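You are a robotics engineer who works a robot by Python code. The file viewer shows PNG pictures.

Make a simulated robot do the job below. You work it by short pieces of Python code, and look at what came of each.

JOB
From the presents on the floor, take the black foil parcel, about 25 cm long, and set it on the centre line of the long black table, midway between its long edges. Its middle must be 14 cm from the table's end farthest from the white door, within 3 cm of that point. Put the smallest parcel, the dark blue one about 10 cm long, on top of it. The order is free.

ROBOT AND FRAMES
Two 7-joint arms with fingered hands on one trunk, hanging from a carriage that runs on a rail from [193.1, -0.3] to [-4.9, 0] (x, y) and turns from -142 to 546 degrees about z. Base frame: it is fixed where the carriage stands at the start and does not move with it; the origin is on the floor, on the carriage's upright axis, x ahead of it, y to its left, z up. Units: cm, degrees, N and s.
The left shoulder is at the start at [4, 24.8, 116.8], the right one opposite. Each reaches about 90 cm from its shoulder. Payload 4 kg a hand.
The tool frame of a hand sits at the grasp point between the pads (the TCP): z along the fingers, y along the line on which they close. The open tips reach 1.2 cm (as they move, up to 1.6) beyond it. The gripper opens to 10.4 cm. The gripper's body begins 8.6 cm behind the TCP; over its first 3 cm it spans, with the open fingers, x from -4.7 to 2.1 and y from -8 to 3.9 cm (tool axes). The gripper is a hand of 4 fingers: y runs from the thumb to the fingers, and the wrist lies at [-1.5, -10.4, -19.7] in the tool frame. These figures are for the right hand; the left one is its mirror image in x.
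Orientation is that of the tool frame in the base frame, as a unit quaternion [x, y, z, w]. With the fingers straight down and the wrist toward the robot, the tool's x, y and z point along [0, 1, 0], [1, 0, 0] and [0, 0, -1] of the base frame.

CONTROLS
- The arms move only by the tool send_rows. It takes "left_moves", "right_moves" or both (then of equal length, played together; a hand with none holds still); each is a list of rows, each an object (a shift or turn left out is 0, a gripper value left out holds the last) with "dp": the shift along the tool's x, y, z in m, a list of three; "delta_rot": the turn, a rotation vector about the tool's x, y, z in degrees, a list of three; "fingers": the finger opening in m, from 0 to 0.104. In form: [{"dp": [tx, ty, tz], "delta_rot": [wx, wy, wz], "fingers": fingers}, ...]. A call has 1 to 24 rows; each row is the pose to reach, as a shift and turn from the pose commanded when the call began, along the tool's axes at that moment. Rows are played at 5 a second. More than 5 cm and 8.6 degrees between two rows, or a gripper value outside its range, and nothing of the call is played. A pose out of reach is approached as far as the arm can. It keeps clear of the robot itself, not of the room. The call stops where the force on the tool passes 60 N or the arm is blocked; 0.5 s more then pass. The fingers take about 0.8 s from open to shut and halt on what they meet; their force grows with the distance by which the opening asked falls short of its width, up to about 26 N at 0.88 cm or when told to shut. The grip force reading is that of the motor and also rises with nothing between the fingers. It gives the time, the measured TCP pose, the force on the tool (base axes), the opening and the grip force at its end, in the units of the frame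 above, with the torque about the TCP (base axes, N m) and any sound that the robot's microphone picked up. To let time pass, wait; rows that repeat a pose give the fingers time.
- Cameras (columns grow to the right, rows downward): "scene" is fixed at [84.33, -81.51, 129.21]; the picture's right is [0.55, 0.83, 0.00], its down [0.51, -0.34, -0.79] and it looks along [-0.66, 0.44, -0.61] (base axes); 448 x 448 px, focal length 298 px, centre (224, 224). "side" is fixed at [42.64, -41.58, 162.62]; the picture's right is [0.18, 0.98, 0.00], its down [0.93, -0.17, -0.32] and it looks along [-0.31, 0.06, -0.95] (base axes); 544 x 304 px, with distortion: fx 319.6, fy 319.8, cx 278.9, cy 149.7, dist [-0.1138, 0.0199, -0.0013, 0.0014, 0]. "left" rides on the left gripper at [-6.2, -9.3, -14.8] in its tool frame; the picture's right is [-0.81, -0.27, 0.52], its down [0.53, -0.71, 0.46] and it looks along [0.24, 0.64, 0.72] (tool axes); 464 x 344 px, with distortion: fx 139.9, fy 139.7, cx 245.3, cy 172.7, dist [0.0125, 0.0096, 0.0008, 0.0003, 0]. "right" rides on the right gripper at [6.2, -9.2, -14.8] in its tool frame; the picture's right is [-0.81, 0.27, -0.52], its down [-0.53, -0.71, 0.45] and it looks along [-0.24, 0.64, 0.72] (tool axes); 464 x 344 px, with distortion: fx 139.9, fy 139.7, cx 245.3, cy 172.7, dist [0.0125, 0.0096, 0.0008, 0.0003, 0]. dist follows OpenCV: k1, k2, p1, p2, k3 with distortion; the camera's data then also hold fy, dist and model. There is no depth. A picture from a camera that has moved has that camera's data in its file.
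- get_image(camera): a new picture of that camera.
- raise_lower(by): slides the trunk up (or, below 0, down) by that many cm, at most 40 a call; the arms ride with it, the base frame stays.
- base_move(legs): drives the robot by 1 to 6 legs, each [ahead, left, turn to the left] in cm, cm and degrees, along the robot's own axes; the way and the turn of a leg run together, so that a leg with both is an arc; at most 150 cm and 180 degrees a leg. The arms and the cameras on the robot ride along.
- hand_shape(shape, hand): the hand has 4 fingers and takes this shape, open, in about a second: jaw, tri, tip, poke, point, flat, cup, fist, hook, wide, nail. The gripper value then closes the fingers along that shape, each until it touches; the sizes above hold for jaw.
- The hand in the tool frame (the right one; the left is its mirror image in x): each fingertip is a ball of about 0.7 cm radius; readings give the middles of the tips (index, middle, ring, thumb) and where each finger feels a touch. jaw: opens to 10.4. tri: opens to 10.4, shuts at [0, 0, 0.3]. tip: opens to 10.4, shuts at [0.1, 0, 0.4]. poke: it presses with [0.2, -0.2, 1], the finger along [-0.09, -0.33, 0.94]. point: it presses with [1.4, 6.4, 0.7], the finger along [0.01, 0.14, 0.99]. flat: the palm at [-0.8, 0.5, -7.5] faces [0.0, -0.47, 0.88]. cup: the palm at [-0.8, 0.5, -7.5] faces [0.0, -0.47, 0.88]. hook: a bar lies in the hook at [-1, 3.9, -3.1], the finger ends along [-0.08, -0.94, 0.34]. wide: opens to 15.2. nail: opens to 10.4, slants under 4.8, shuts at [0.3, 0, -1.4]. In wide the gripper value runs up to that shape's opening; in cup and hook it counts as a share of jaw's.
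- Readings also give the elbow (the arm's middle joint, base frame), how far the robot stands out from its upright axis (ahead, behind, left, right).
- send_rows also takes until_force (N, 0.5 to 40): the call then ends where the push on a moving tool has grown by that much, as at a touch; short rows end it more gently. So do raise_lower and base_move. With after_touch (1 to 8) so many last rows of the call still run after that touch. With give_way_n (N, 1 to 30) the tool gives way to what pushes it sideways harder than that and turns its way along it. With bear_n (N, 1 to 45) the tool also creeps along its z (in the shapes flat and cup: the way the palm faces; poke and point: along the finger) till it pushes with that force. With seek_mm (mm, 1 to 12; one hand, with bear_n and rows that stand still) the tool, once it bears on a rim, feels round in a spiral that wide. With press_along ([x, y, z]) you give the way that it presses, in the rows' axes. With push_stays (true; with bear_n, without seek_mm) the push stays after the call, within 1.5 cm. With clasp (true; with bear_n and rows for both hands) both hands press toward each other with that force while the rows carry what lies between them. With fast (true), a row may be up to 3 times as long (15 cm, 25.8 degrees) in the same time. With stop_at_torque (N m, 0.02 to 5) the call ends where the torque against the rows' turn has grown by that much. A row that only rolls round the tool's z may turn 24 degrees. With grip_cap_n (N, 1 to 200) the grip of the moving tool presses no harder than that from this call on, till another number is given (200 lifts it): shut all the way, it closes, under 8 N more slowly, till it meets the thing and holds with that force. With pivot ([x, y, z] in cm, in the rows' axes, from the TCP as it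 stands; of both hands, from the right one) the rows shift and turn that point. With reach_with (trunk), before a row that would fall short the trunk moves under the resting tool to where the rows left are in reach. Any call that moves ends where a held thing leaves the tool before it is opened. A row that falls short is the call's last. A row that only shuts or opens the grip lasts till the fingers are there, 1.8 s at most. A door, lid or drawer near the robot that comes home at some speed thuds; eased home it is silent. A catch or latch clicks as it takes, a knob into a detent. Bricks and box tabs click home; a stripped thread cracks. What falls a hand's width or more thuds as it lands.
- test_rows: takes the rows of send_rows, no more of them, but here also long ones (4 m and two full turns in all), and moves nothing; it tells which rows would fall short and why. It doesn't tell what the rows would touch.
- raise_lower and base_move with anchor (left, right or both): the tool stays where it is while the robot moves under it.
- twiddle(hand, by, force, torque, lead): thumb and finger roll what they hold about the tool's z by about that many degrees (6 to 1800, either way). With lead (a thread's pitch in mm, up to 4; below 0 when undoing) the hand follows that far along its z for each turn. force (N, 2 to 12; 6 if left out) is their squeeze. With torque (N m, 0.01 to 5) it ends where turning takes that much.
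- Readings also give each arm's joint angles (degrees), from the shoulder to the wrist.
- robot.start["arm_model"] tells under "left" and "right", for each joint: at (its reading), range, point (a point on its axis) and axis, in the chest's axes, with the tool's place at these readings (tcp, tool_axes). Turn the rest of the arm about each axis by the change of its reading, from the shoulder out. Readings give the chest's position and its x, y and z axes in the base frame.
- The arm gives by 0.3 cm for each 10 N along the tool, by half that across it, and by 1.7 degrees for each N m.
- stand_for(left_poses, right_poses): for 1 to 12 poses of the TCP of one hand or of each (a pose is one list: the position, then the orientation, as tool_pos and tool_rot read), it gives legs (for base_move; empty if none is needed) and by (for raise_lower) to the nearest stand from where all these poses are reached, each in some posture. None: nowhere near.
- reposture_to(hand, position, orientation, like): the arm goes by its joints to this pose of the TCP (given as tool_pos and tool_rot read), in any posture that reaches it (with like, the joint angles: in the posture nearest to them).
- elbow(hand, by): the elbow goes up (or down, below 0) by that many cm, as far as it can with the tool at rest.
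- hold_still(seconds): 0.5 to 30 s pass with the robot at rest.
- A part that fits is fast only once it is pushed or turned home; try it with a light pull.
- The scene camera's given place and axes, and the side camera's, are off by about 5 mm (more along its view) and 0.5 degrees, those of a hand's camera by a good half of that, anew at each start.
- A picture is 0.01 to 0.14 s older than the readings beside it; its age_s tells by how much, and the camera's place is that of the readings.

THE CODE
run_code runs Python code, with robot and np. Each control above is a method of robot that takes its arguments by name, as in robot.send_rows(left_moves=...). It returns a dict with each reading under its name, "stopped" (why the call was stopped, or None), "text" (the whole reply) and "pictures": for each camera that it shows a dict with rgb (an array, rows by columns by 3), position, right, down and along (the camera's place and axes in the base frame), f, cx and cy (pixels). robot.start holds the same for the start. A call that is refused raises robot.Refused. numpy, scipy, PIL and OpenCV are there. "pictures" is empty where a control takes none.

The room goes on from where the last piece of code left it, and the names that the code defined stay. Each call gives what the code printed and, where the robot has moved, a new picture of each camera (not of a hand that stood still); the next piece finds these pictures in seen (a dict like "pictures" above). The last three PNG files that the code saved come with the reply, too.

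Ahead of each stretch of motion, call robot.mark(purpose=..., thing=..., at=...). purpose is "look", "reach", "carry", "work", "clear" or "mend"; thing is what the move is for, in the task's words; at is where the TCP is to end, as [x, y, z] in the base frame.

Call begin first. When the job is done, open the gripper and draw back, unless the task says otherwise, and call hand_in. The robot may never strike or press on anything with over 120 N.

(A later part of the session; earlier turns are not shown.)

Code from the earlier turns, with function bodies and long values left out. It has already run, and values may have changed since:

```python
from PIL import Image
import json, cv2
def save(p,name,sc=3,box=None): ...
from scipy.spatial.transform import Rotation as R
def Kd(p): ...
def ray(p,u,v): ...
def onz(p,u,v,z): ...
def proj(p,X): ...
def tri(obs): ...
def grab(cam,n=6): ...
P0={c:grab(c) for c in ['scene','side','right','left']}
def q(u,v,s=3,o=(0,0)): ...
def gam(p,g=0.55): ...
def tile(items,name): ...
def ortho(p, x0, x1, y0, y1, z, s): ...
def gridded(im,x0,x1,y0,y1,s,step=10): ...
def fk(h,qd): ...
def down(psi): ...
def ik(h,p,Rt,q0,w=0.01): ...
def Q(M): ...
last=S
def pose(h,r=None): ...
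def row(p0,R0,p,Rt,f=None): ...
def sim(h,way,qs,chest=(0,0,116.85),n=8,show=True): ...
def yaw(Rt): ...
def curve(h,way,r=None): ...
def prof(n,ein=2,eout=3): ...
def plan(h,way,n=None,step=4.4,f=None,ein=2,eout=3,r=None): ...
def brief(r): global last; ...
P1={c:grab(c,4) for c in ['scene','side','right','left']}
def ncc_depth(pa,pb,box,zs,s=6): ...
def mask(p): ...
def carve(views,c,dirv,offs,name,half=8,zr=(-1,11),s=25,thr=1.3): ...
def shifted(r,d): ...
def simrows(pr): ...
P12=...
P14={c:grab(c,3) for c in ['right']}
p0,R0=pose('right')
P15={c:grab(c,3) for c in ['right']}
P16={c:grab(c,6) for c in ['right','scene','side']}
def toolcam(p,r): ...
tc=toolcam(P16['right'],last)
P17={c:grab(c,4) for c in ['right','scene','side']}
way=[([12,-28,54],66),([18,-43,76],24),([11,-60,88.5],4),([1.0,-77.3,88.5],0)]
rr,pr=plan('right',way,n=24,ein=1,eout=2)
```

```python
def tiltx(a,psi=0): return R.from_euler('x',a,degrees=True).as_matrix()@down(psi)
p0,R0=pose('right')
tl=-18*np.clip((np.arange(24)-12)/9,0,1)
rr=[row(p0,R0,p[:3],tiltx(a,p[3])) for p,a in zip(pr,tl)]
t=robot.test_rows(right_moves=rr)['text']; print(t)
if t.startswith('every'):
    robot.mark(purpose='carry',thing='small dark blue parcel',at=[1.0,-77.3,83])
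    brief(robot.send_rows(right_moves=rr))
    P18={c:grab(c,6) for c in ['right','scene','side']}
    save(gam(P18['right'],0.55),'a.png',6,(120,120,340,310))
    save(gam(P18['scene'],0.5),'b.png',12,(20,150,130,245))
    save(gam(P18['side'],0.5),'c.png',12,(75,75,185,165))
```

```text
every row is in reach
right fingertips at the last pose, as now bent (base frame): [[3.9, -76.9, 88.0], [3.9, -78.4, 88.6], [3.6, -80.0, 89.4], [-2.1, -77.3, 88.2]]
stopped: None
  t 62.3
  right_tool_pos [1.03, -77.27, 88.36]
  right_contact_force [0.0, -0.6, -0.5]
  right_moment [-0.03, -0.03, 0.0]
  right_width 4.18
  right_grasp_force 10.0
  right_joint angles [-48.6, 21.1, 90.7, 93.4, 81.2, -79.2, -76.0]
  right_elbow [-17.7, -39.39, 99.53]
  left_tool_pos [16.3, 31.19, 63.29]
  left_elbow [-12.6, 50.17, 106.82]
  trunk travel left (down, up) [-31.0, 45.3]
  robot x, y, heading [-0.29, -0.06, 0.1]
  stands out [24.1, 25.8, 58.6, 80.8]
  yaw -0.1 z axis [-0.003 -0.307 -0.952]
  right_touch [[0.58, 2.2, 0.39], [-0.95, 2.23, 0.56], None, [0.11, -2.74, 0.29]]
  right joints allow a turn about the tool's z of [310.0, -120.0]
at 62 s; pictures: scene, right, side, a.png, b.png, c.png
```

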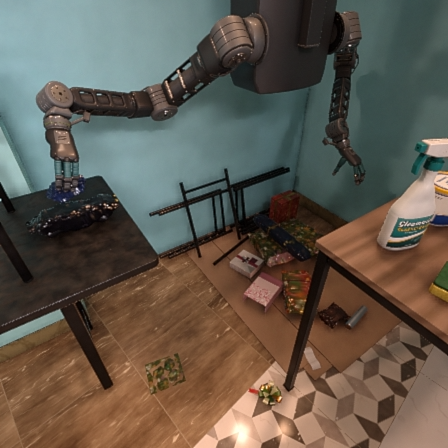

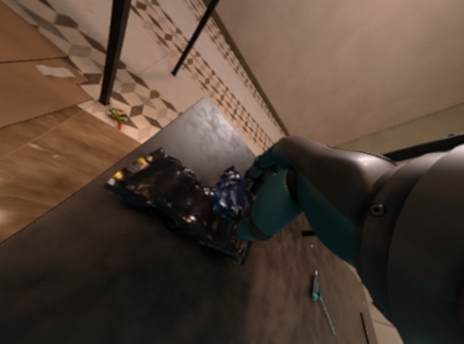

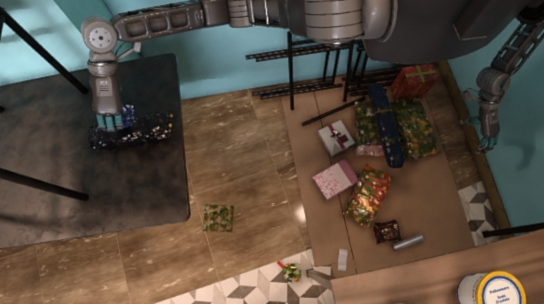

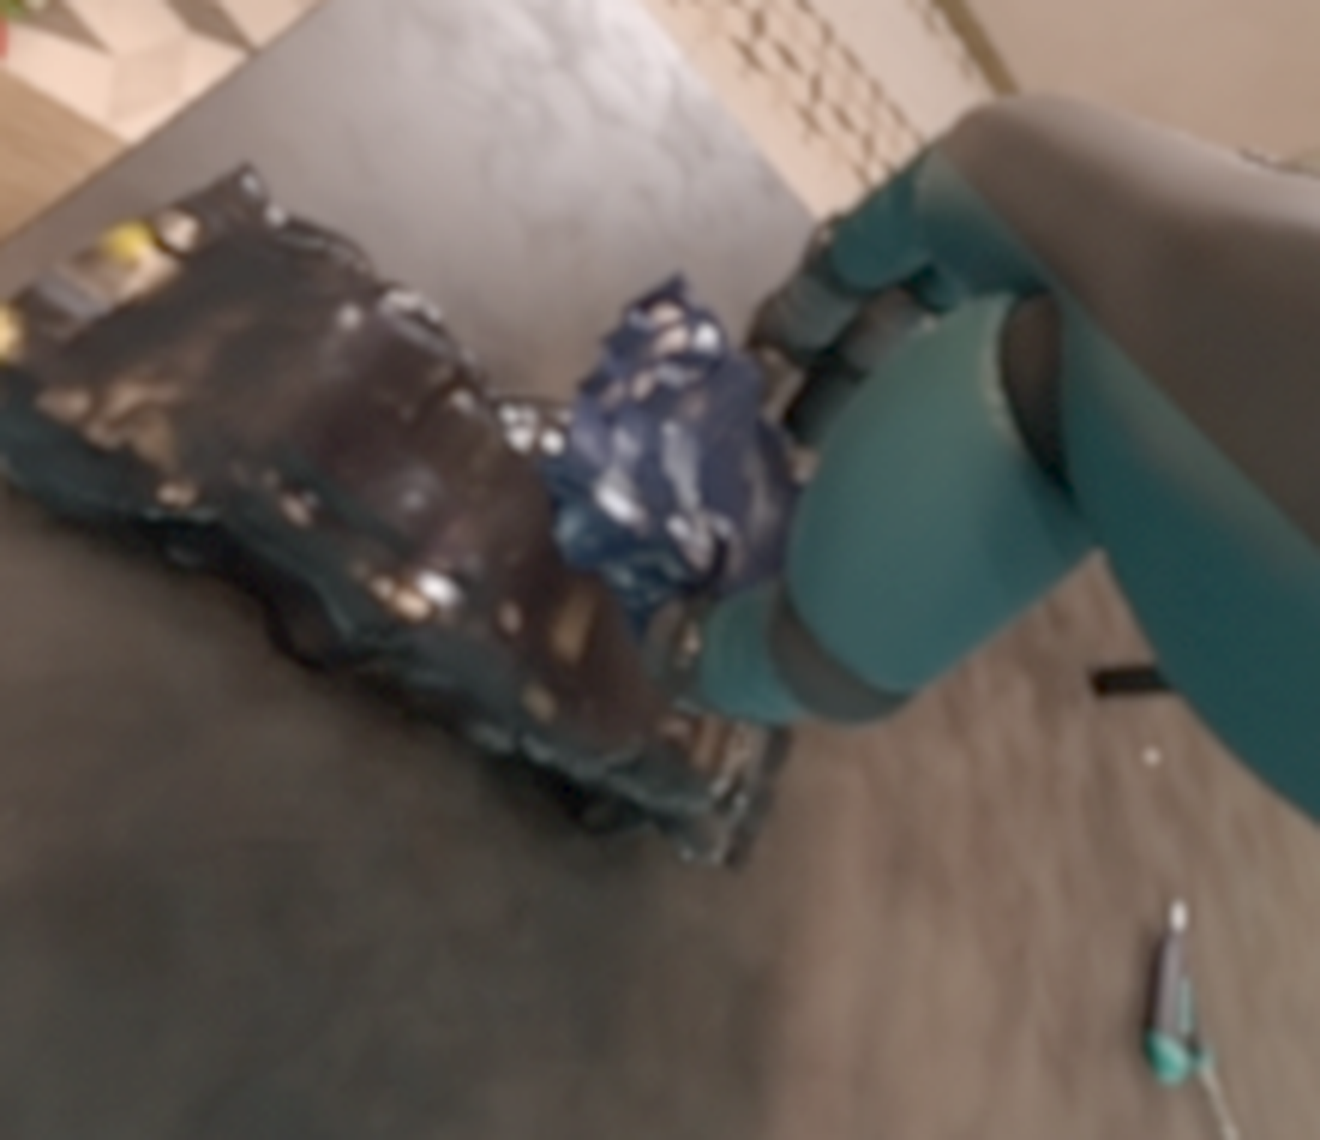

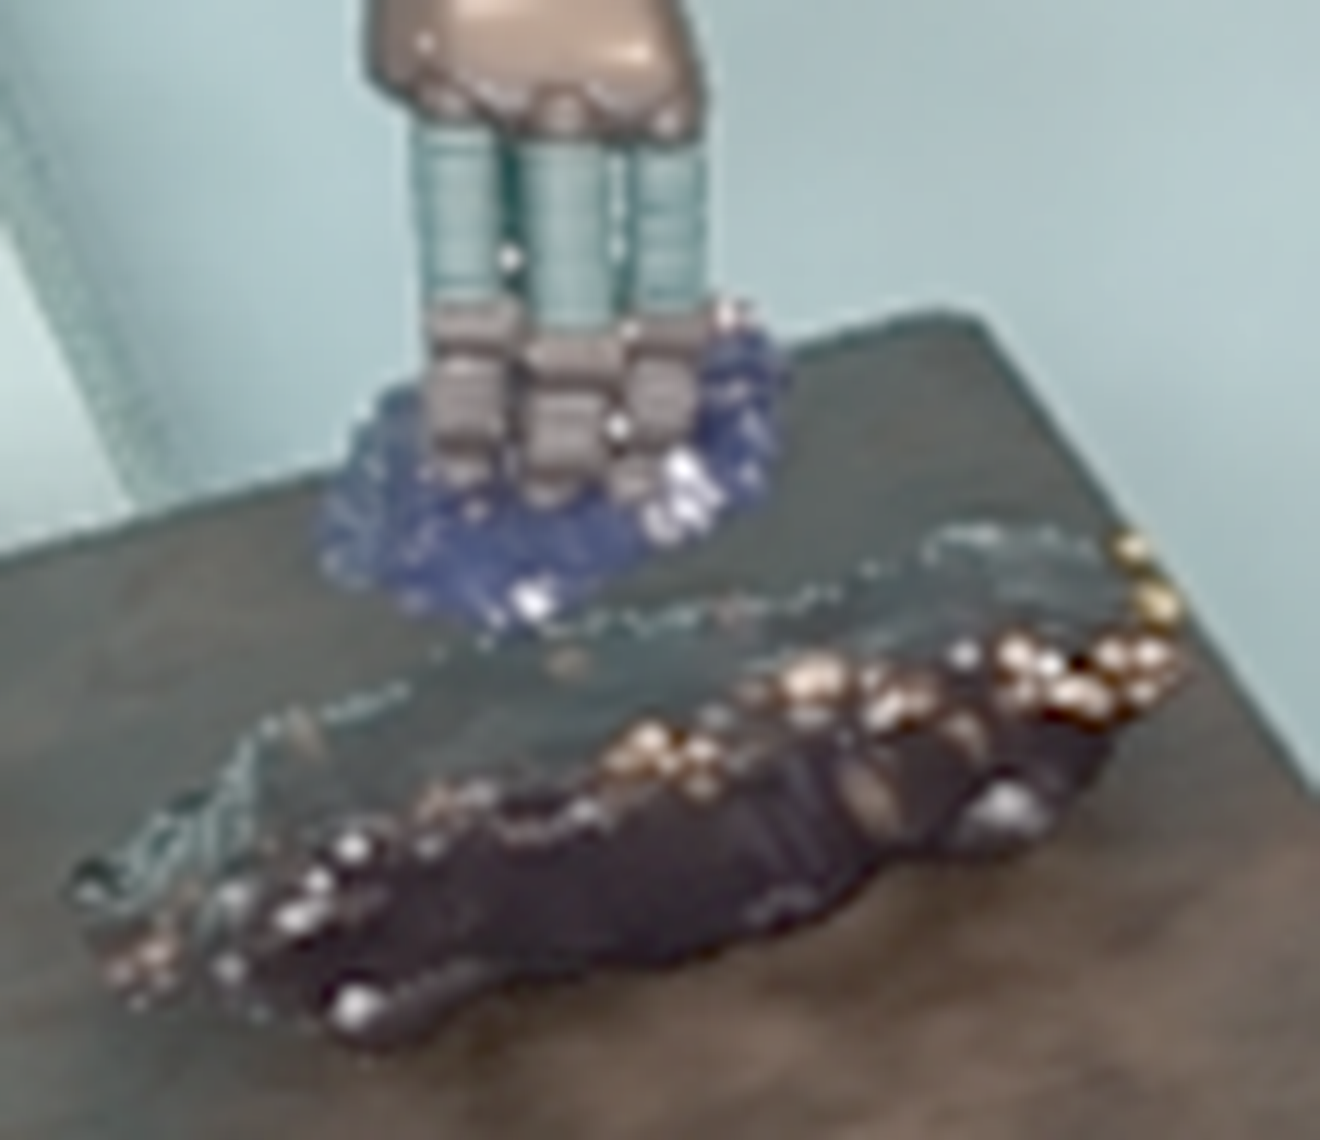

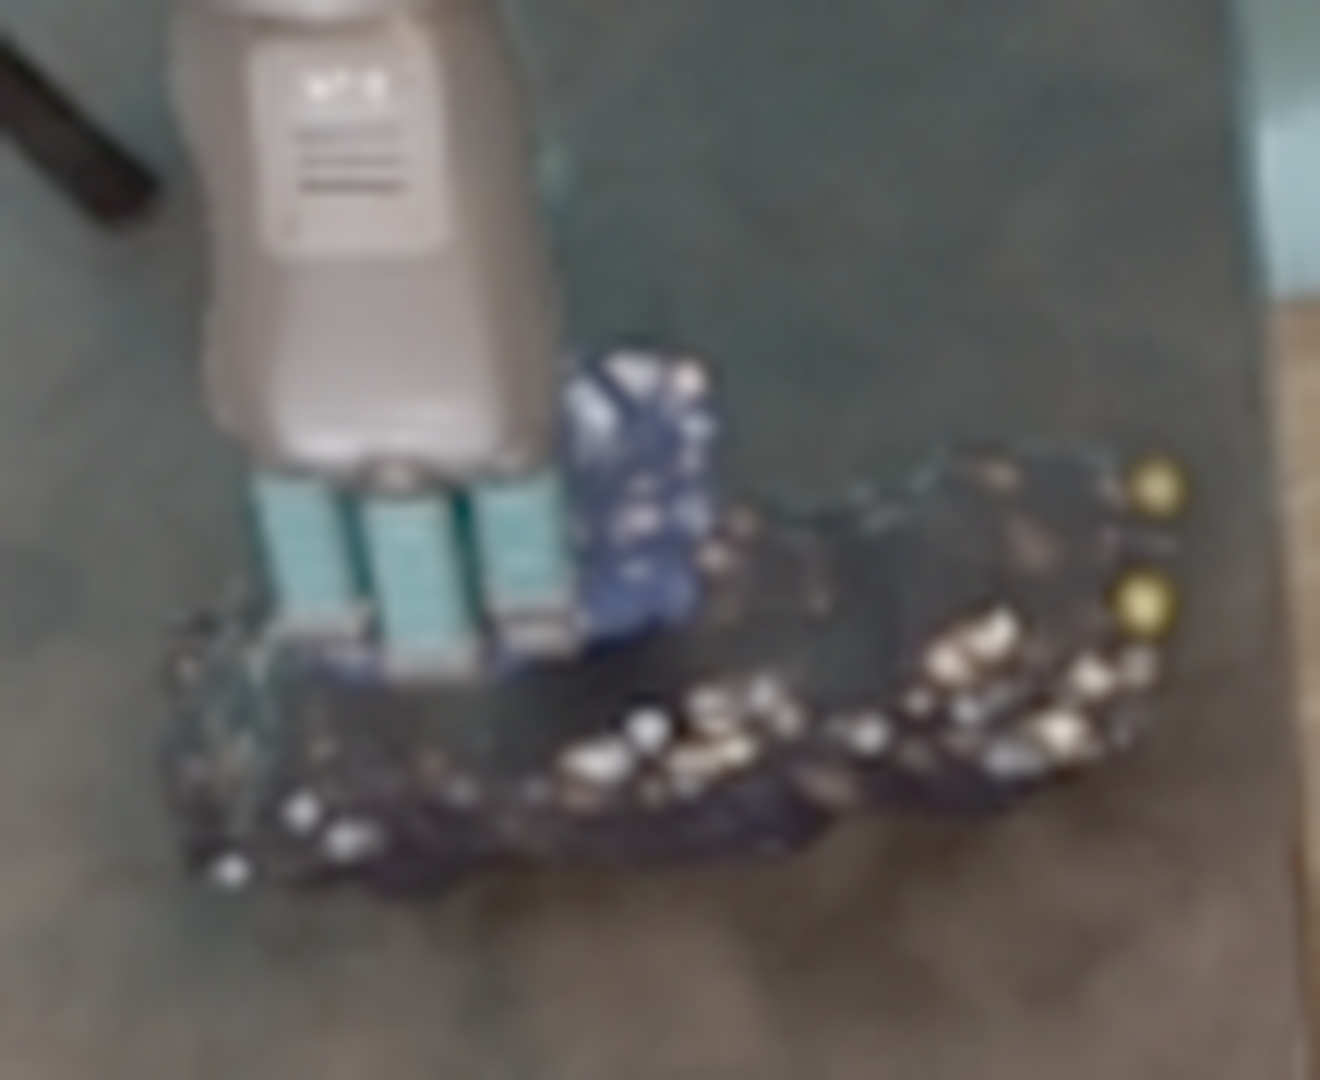

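```python
def vplane(p,x,y0,y1,z0,z1,s):
    ys=np.arange(y0,y1,1/s)+.5/s; zz=np.arange(z1,z0,-1/s)-.5/s; Y,Z=np.meshgrid(ys,zz)
    uv=proj(p,np.stack([np.full(Y.size,x),Y.ravel(),Z.ravel()],1))-0.5
    im=cv2.remap(p['rgb'],uv[:,0].reshape(Y.shape).astype(np.float32),uv[:,1].reshape(Y.shape).astype(np.float32),cv2.INTER_CUBIC)
    for z in range(int(z0)+1,int(z1),2):
        r_=int((z1-z)*s); im[r_,::4]=(0,255,255); cv2.putText(im,str(z),(2,r_-2),0,0.45,(255,255,0))
    for y in range(int(y0)+2,int(y1),2):
        c_=int((y-y0)*s); im[::4,c_]=(0,255,255); cv2.putText(im,str(y),(c_+2,12),0,0.45,(255,255,0))
    return im
Image.fromarray(vplane(gam(P18['scene'],0.5),3.3,-94,-62,73,95,36)).save('a.png')
s18,c18,r18=P18['side'],P18['scene'],P18['right']
print('blue corner a (-x,+y)',tri([(s18,*q(695,365,12,(75,75))),(r18,*q(540,460,6,(120,120)))]))
print('blue corner b (+x,+y)',tri([(s18,*q(695,605,12,(75,75))),(r18,*q(680,275,6,(120,120)))]),tri([(c18,*q(790,375,12,(20,150))),(r18,*q(680,275,6,(120,120)))]))
print('black top spot',tri([(s18,*q(735,520,12,(75,75))),(c18,*q(735,610,12,(20,150)))]),tri([(P12['side'],*proj(P12['side'],[-1.3,-80.4,79])[0]),(c18,*q(568,660,12,(20,150)))]))
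```

```text
blue corner a (-x,+y) (array([ -1.31, -73.21,  87.62]), [np.float64(0.17), np.float64(0.17)])
blue corner b (+x,+y) (array([  4.46, -73.72,  87.62]), [np.float64(0.2), np.float64(0.2)]) (array([  3.37, -73.28,  88.8 ]), [np.float64(0.02), np.float64(0.02)])
black top spot (array([ -1.14, -75.56,  80.72]), [np.float64(0.15), np.float64(0.15)]) (array([ -0.22, -79.5 ,  81.21]), [np.float64(0.13), np.float64(0.13)])
at 62 s; pictures: a.png
```

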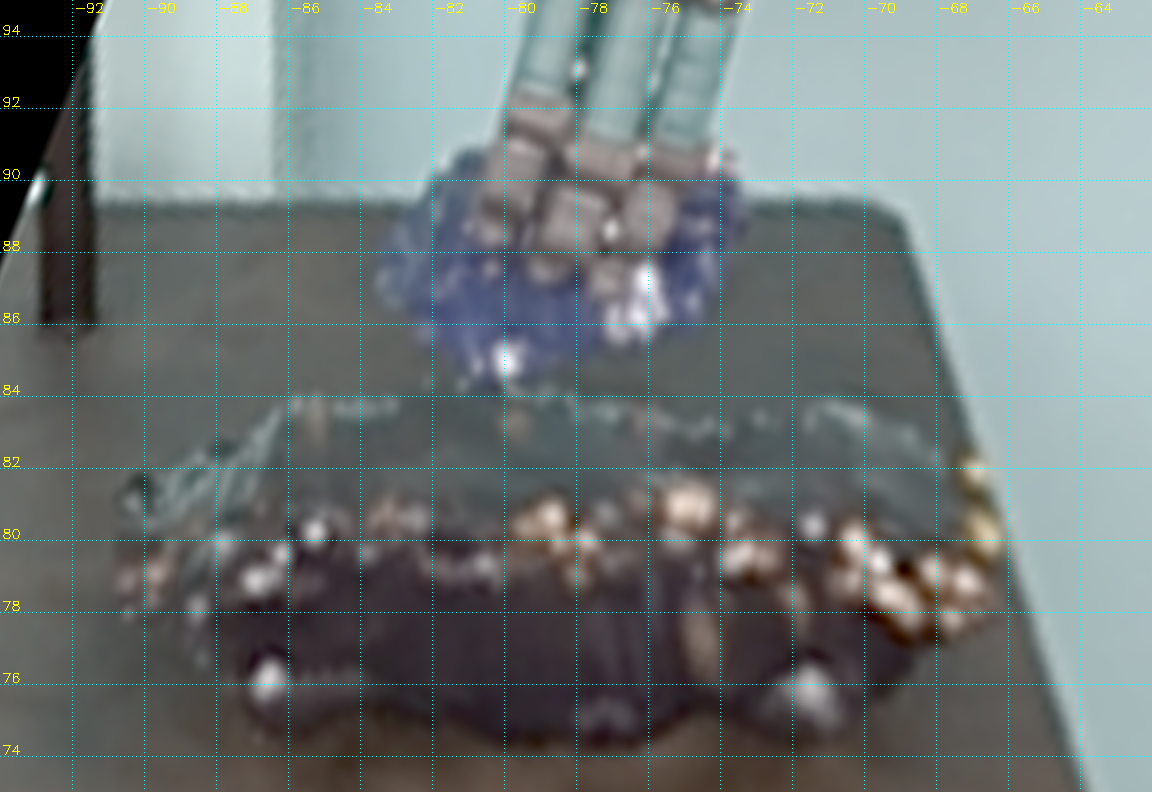

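```python
robot.mark(purpose='carry',thing='small dark blue parcel',at=[1.0,-77.3,83.8])
p0,R0=pose('right')
pts=[(87.4,-21),(86.4,-24),(85.5,-26),(84.9,-26),(84.4,-26),(84.0,-26),(83.6,-26),(83.2,-26),(82.8,-26),(82.4,-26)]
brief(robot.send_rows(right_moves=[row(p0,R0,[1.0,-77.3,z],tiltx(a)) for z,a in pts],until_force=2))
P19={c:grab(c,6) for c in ['right','scene','side']}
save(gam(P19['right'],0.55),'a.png',6,(100,100,340,310))
Image.fromarray(vplane(gam(P19['scene'],0.5),3.3,-94,-62,73,95,36)).save('b.png')
save(gam(P19['side'],0.5),'c.png',12,(75,75,185,165))
```

```text
stopped: stopped in row 8 (right hand): the force on the tool changed by as much as was asked; the commanded pose now lies on the row's line, as far along as the tool got
  t 64.8
  right_tool_pos [1.37, -77.32, 84.34]
  right_contact_force [-0.7, 0.5, 1.3]
  right_moment [-0.05, -0.04, 0.01]
  right_width 4.19
  right_grasp_force 9.4
  right_joint angles [-44.3, 15.0, 87.4, 95.8, 77.2, -70.6, -84.2]
  right_elbow [-17.09, -36.22, 96.76]
  left_tool_pos [16.3, 31.15, 63.28]
  left_elbow [-12.6, 50.17, 106.82]
  trunk travel left (down, up) [-31.0, 45.3]
  robot x, y, heading [-0.29, -0.06, 0.1]
  stands out [24.1, 25.1, 58.5, 80.8]
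  yaw 0.2 z axis [ 0.006 -0.438 -0.899]
  right_touch [[0.58, 2.26, 0.42], [-0.96, 2.2, 0.39], None, [0.09, -2.76, 0.32]]
  right joints allow a turn about the tool's z of [330.0, -130.0]
  stopped in row 8 (right hand) the force on the tool changed by as much as was asked; the commanded pose now lies on the row's line, as far along as the tool got
at 65 s; pictures: scene, right, side, a.png, b.png, c.png
```

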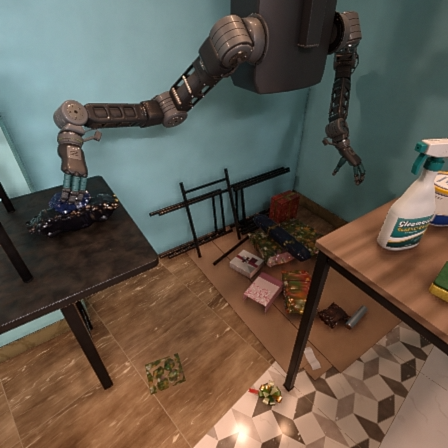

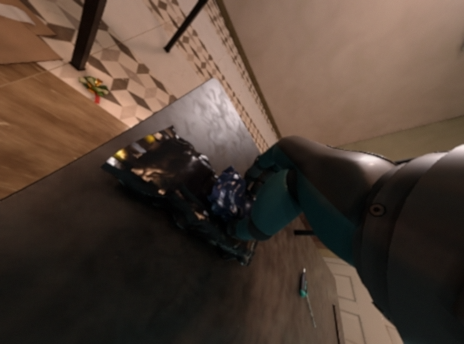

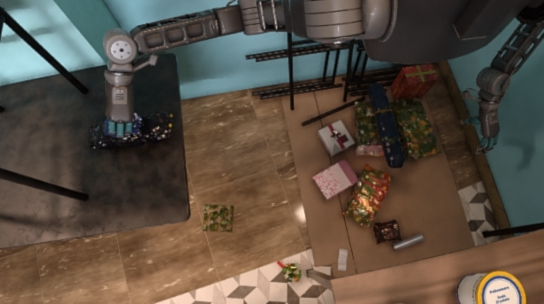

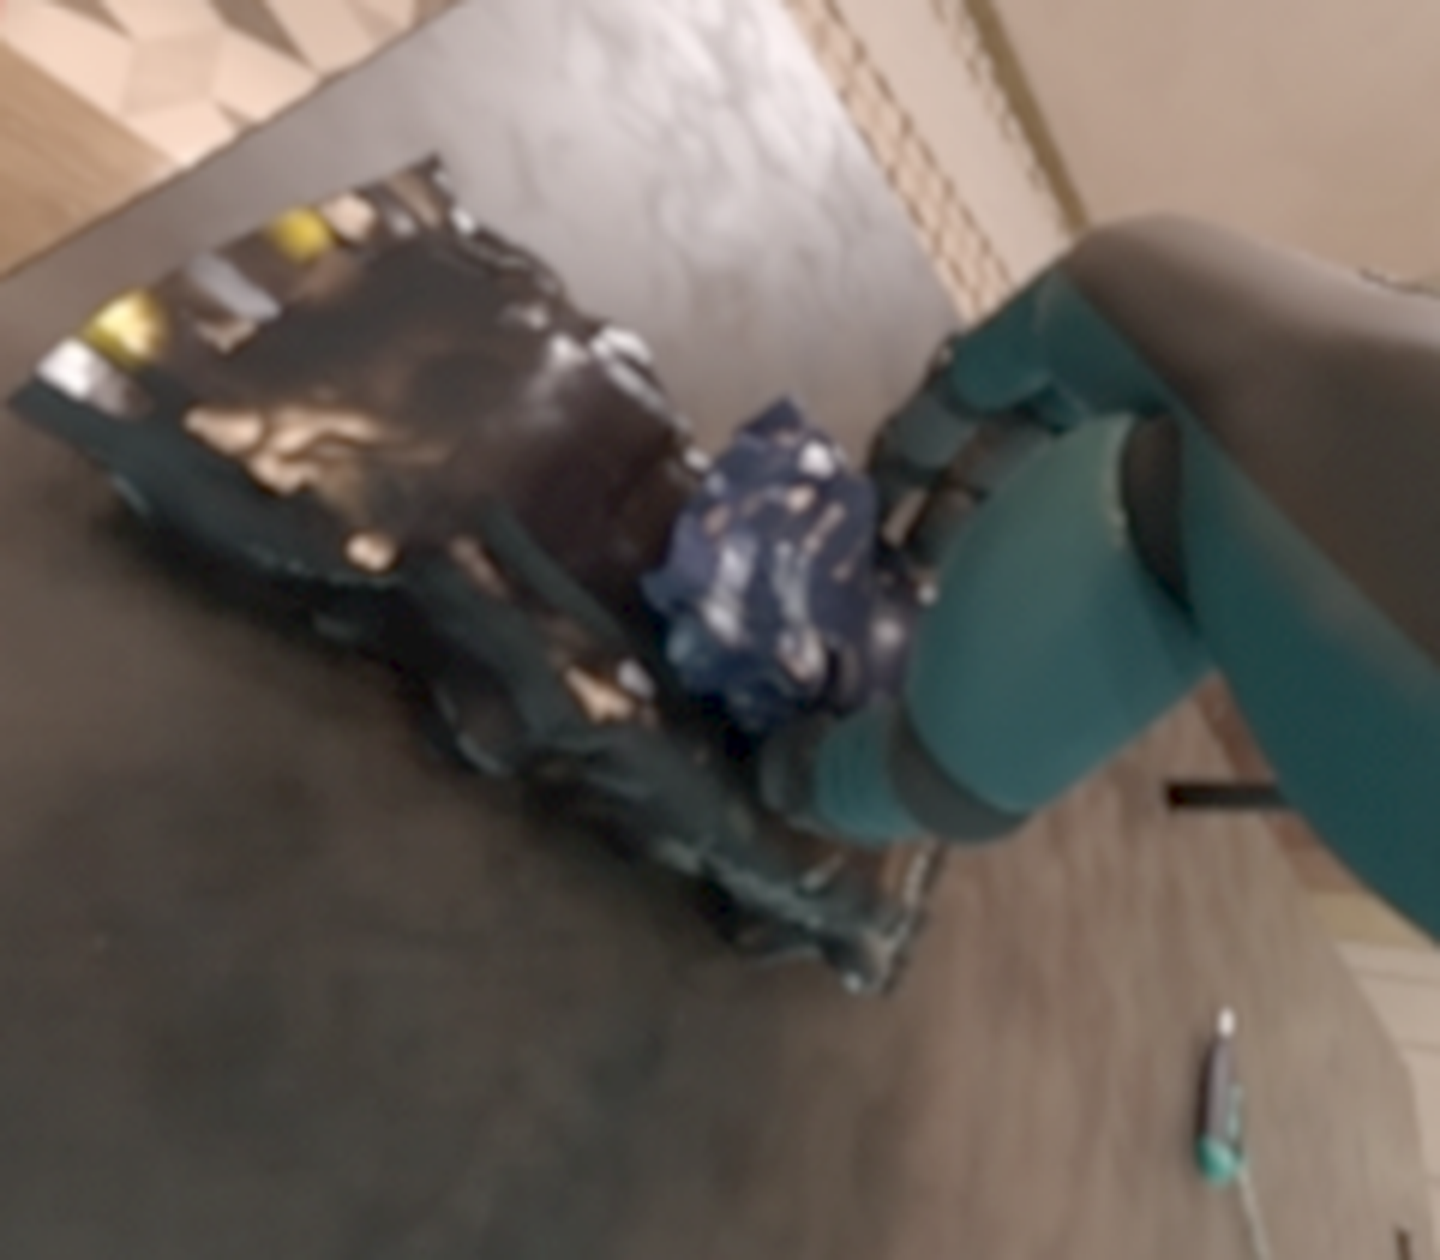

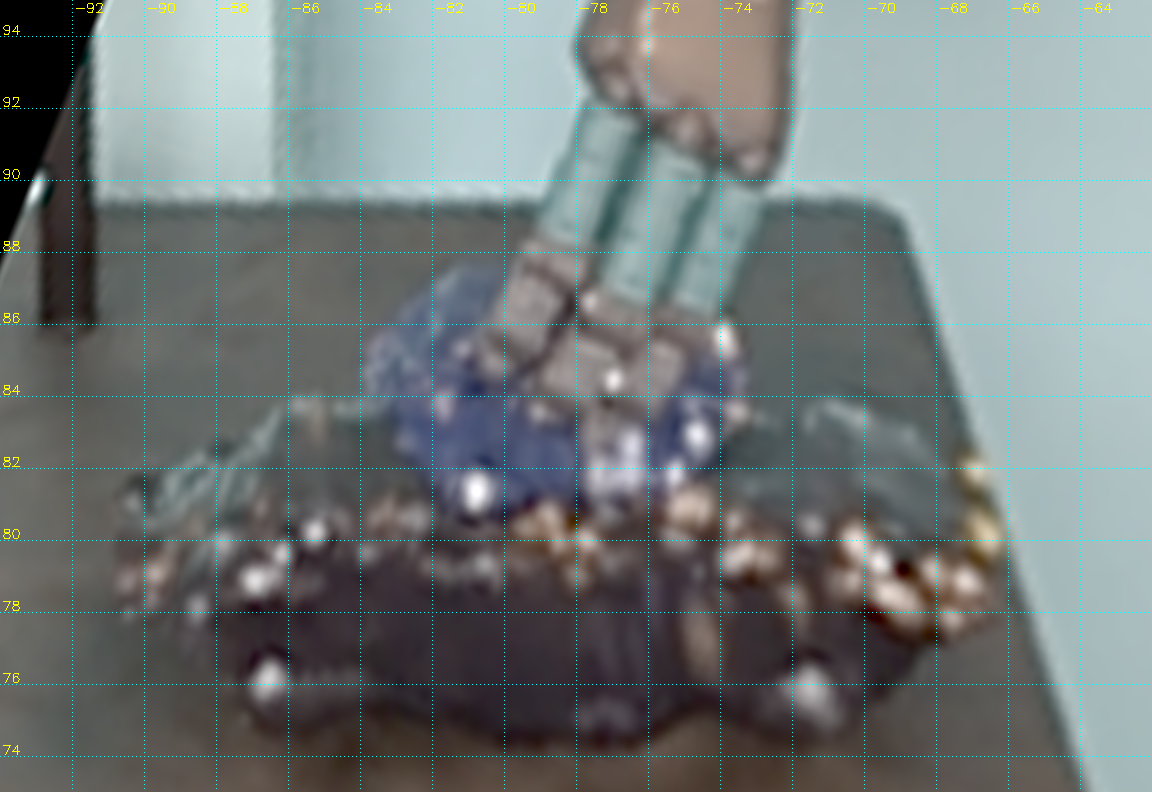

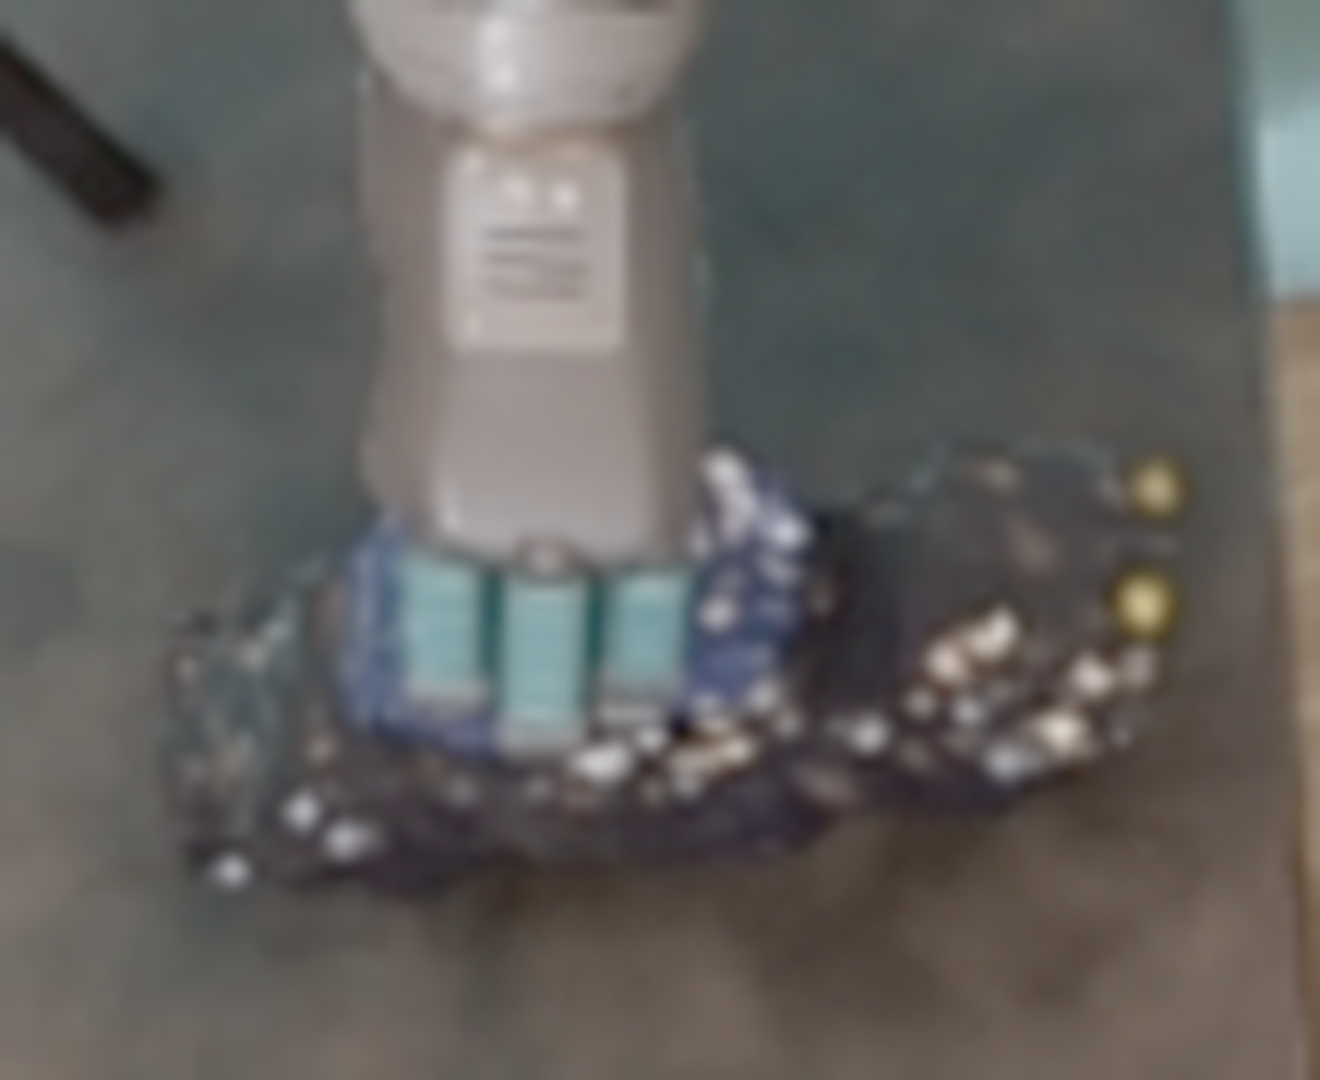

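```python
robot.mark(purpose='clear',thing='small dark blue parcel',at=[2,-70,97])
rows=[{'dp':[0,0,0],'fingers':f} for f in (0.052,0.062,0.074,0.08)]
brief(robot.send_rows(right_moves=rows))
print(last['right_fingertips'])
P20={c:grab(c,4) for c in ['right','scene','side']}
if last['stopped'] is None and 'right_touch' not in last and last['right_width']>7:
    p0,R0=pose('right')
    pts=[[0,0.3,1],[0,1.1,3.2],[0.1,2.5,6.3],[0.3,4.5,9.3],[0.5,6.4,11.5],[0.6,7.3,12.5]]
    brief(robot.send_rows(right_moves=[row(p0,R0,p0+np.array(d),R0,0.08) for d in pts]))
P21={c:grab(c,6) for c in ['right','scene','side']}
save(gam(P21['right'],0.55),'a.png',3)
Image.fromarray(vplane(gam(P21['scene'],0.5),3.3,-94,-62,73,95,36)).save('b.png')
save(gam(P21['side'],0.5),'c.png',12,(75,75,185,165))
```

```text
stopped: None
  t 67.0
  right_tool_pos [1.36, -77.31, 84.32]
  right_contact_force [-0.2, -0.6, -0.9]
  right_moment [0.0, -0.02, -0.01]
  right_width 8.11
  right_grasp_force 0.0
  right_joint angles [-44.3, 15.1, 87.4, 95.8, 77.2, -70.6, -84.1]
  right_elbow [-17.09, -36.22, 96.76]
  left_tool_pos [16.3, 31.17, 63.29]
  left_elbow [-12.6, 50.17, 106.82]
  trunk travel left (down, up) [-31.0, 45.3]
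  robot x, y, heading [-0.29, -0.06, 0.1]
  stands out [24.1, 25.1, 58.6, 80.8]
  yaw 0.2 z axis [ 0.003 -0.436 -0.9  ]
  left_mean force [-0.09, 0.14, -0.02]
  right_mean force [0.1, -0.12, 0.2]
  right joints allow a turn about the tool's z of [330.0, -130.0]
[[0.65, 4.68, 0.4], [-1.1, 4.75, 0.45], [-2.78, 4.71, 0.0], [-0.02, -4.81, 0.2]]
stopped: None
  t 68.7
  right_tool_pos [1.77, -70.07, 96.86]
  right_contact_force [-0.3, 0.5, 0.7]
  right_moment [0.01, 0.02, -0.02]
  right_width 8.12
  right_grasp_force 0.1
  right_joint angles [-47.8, 10.9, 99.6, 117.7, 80.2, -83.8, -68.2]
  right_elbow [-19.42, -34.13, 98.31]
  left_tool_pos [16.33, 31.18, 63.3]
  left_elbow [-12.6, 50.17, 106.82]
  trunk travel left (down, up) [-31.0, 45.3]
  robot x, y, heading [-0.29, -0.06, 0.1]
  stands out [24.2, 27.5, 58.6, 73.6]
  yaw 0.2 z axis [ 0.003 -0.438 -0.899]
  right joints allow a turn about the tool's z of [330.0, -80.0]
at 69 s; pictures: scene, right, side, a.png, b.png, c.png
```

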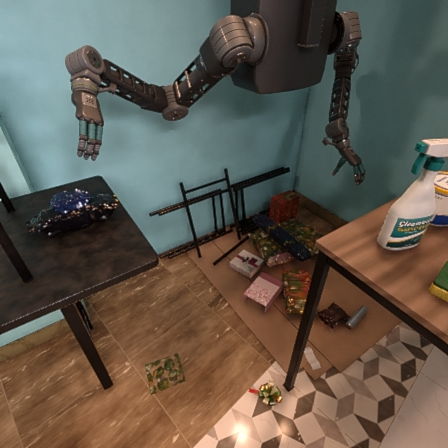

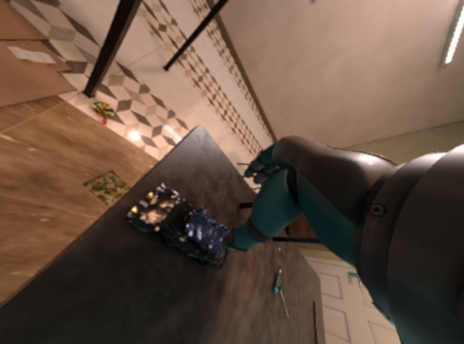

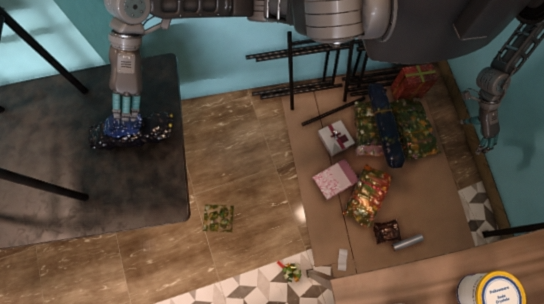

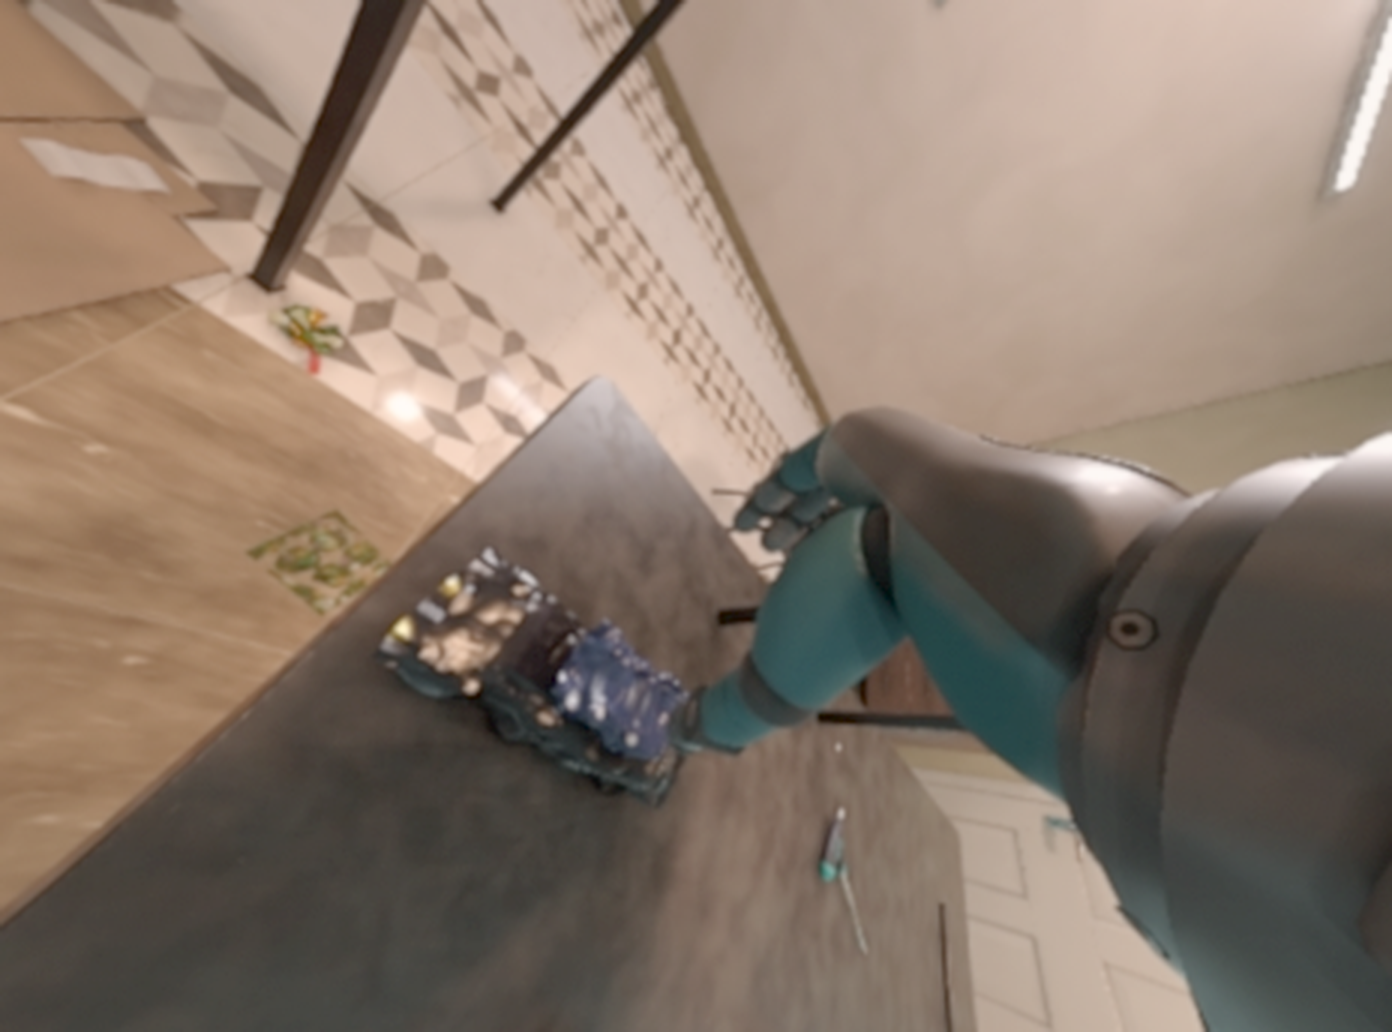

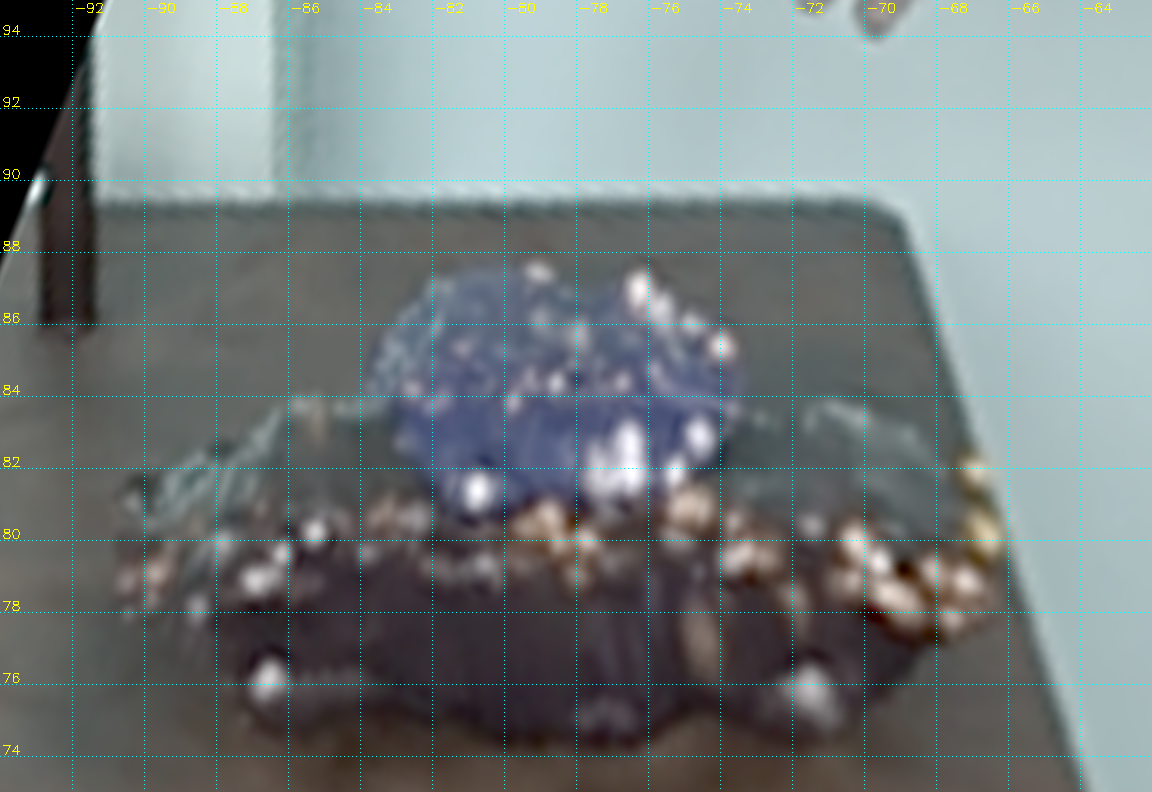

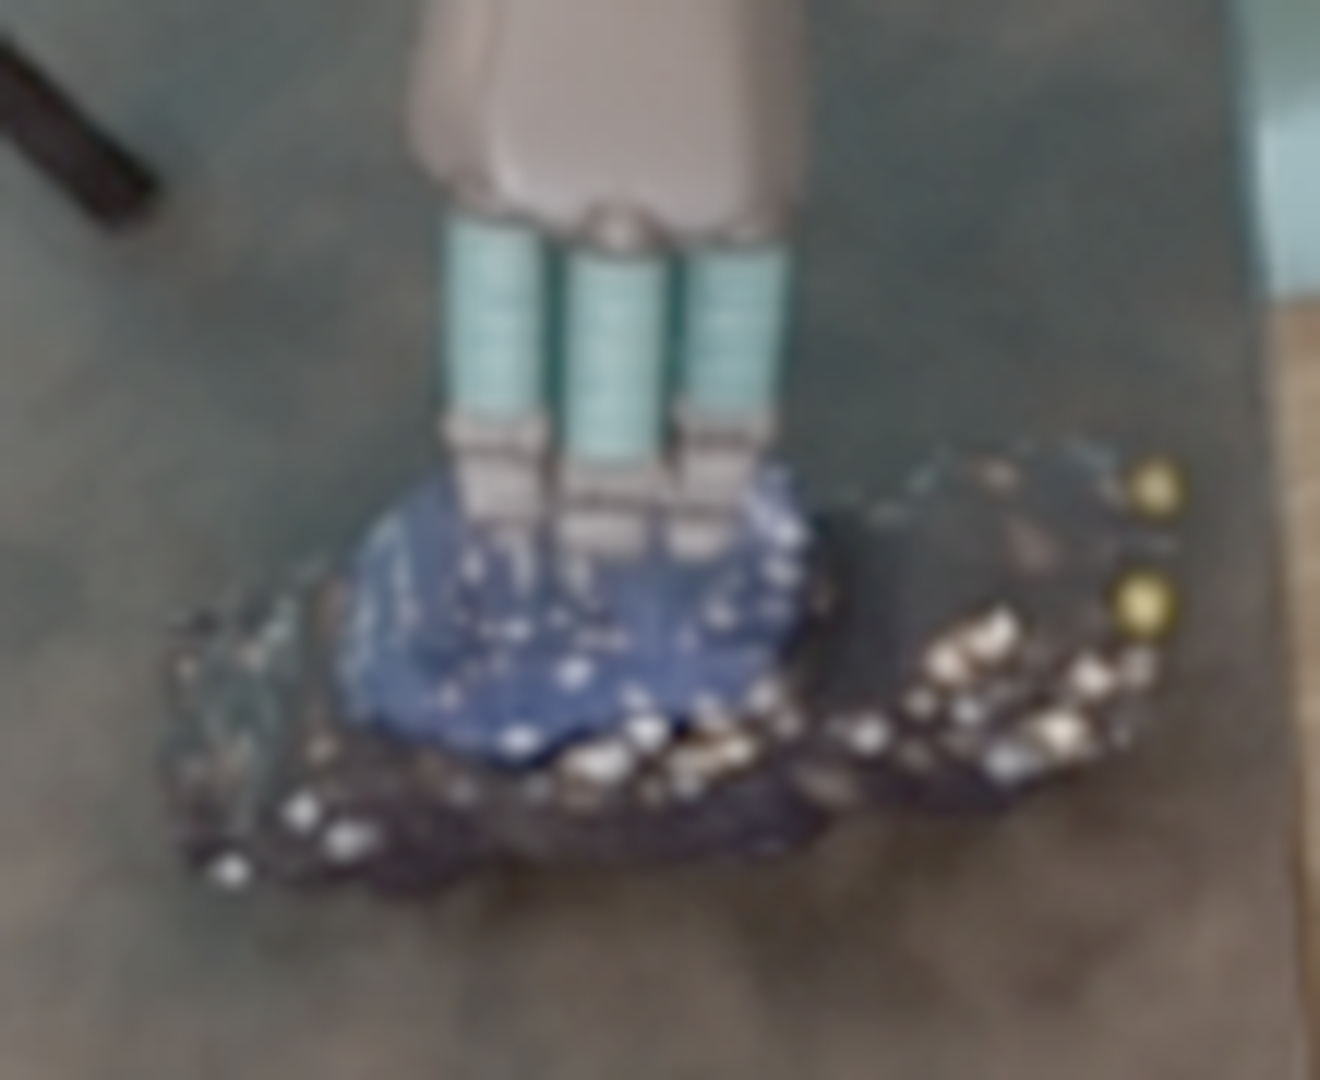

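```python
E={c:grab(c,6) for c in ['scene','side']}
s=E['side']
e1=onz(s,*q(165,750,12,(75,75)),79); e2=onz(s,*q(1180,590,12,(75,75)),79.3)
mid=(e1+e2)/2
back=onz(s,*q(700,195,5,(0,20)),75); front=onz(s,*q(600,1062,5,(0,20)),75); end=onz(s,*q(918,600,5,(0,20)),75)
print('ends',e1.round(1),e2.round(1),'table',back.round(1),front.round(1),end.round(1))
print('from end',round(end[1]-mid[1],1),'off centre',round(mid[0]-(back[0]+front[0])/2,1))
tile([(gam(P1['side'],.7),(190,50,480,300),2.4),(gam(E['side'],.7),(190,50,480,300),2.4)],'a.png')
tile([(gam(P0['scene'],.7),(0,130,448,448),1.6),(gam(E['scene'],.7),(0,130,448,448),1.6)],'b.png')
```

```text
ends [  1.5 -90.7  79. ] [  2.1 -65.1  79.3] table [-25.7 -76.2  75. ] [ 29.6 -83.8  75. ] [  5.7 -63.6  75. ]
from end 14.3 off centre -0.2
at 69 s; pictures: a.png, b.png
```

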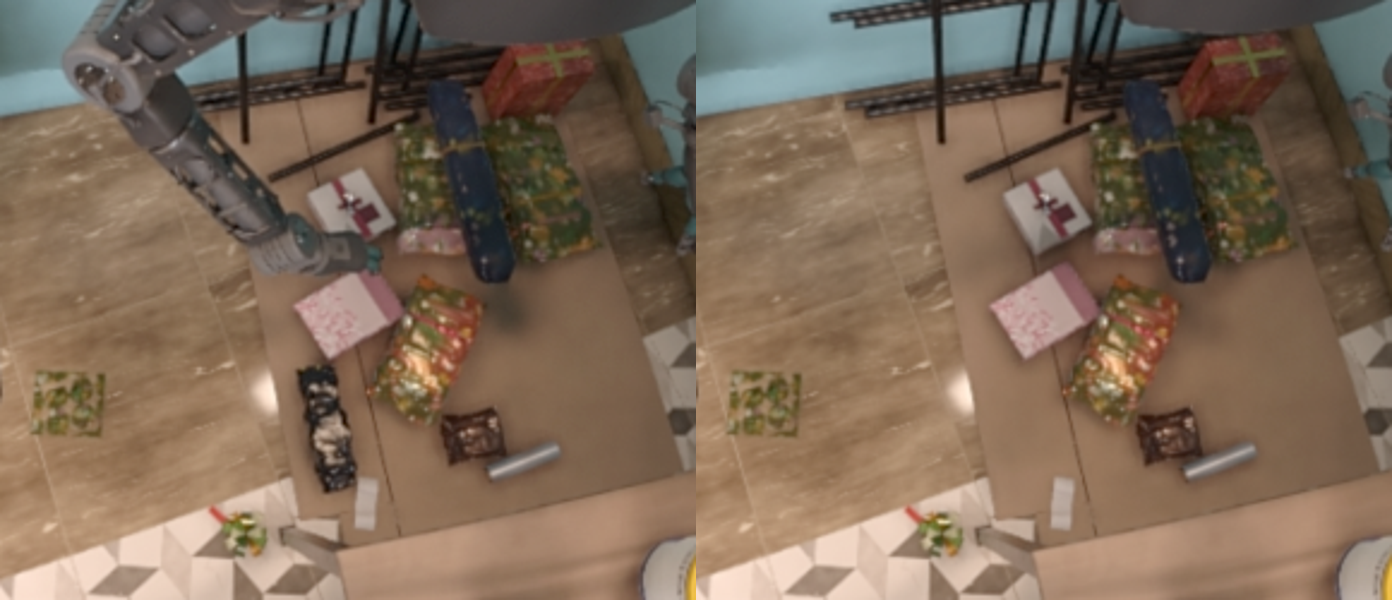

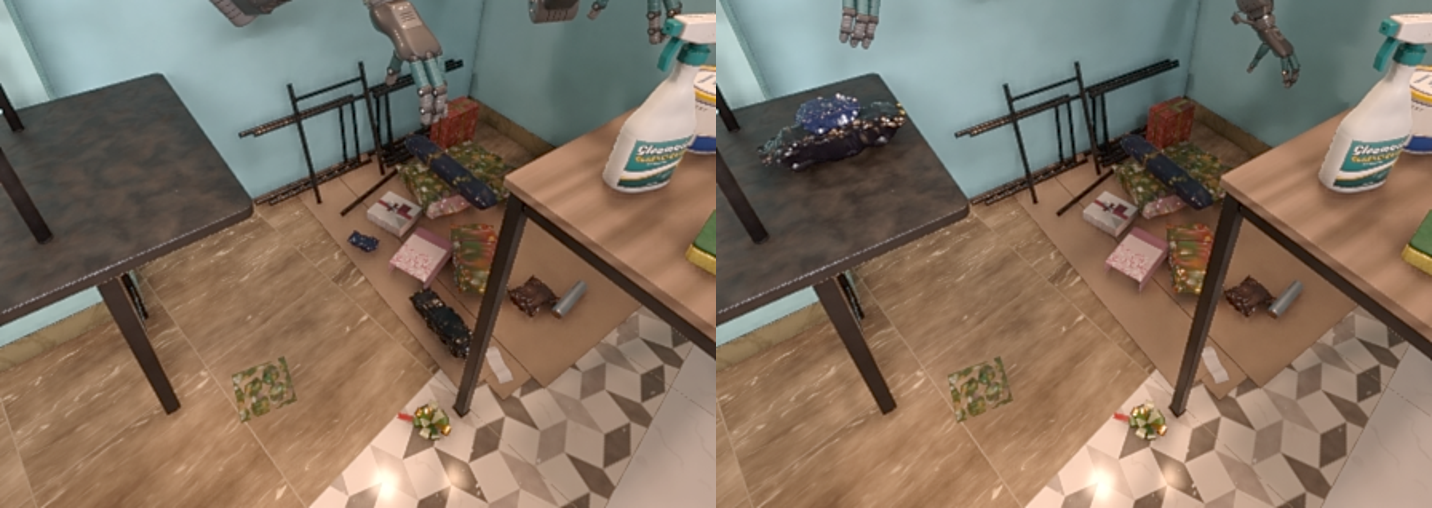

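Request:
hand_in()

```text
Handed in.
```

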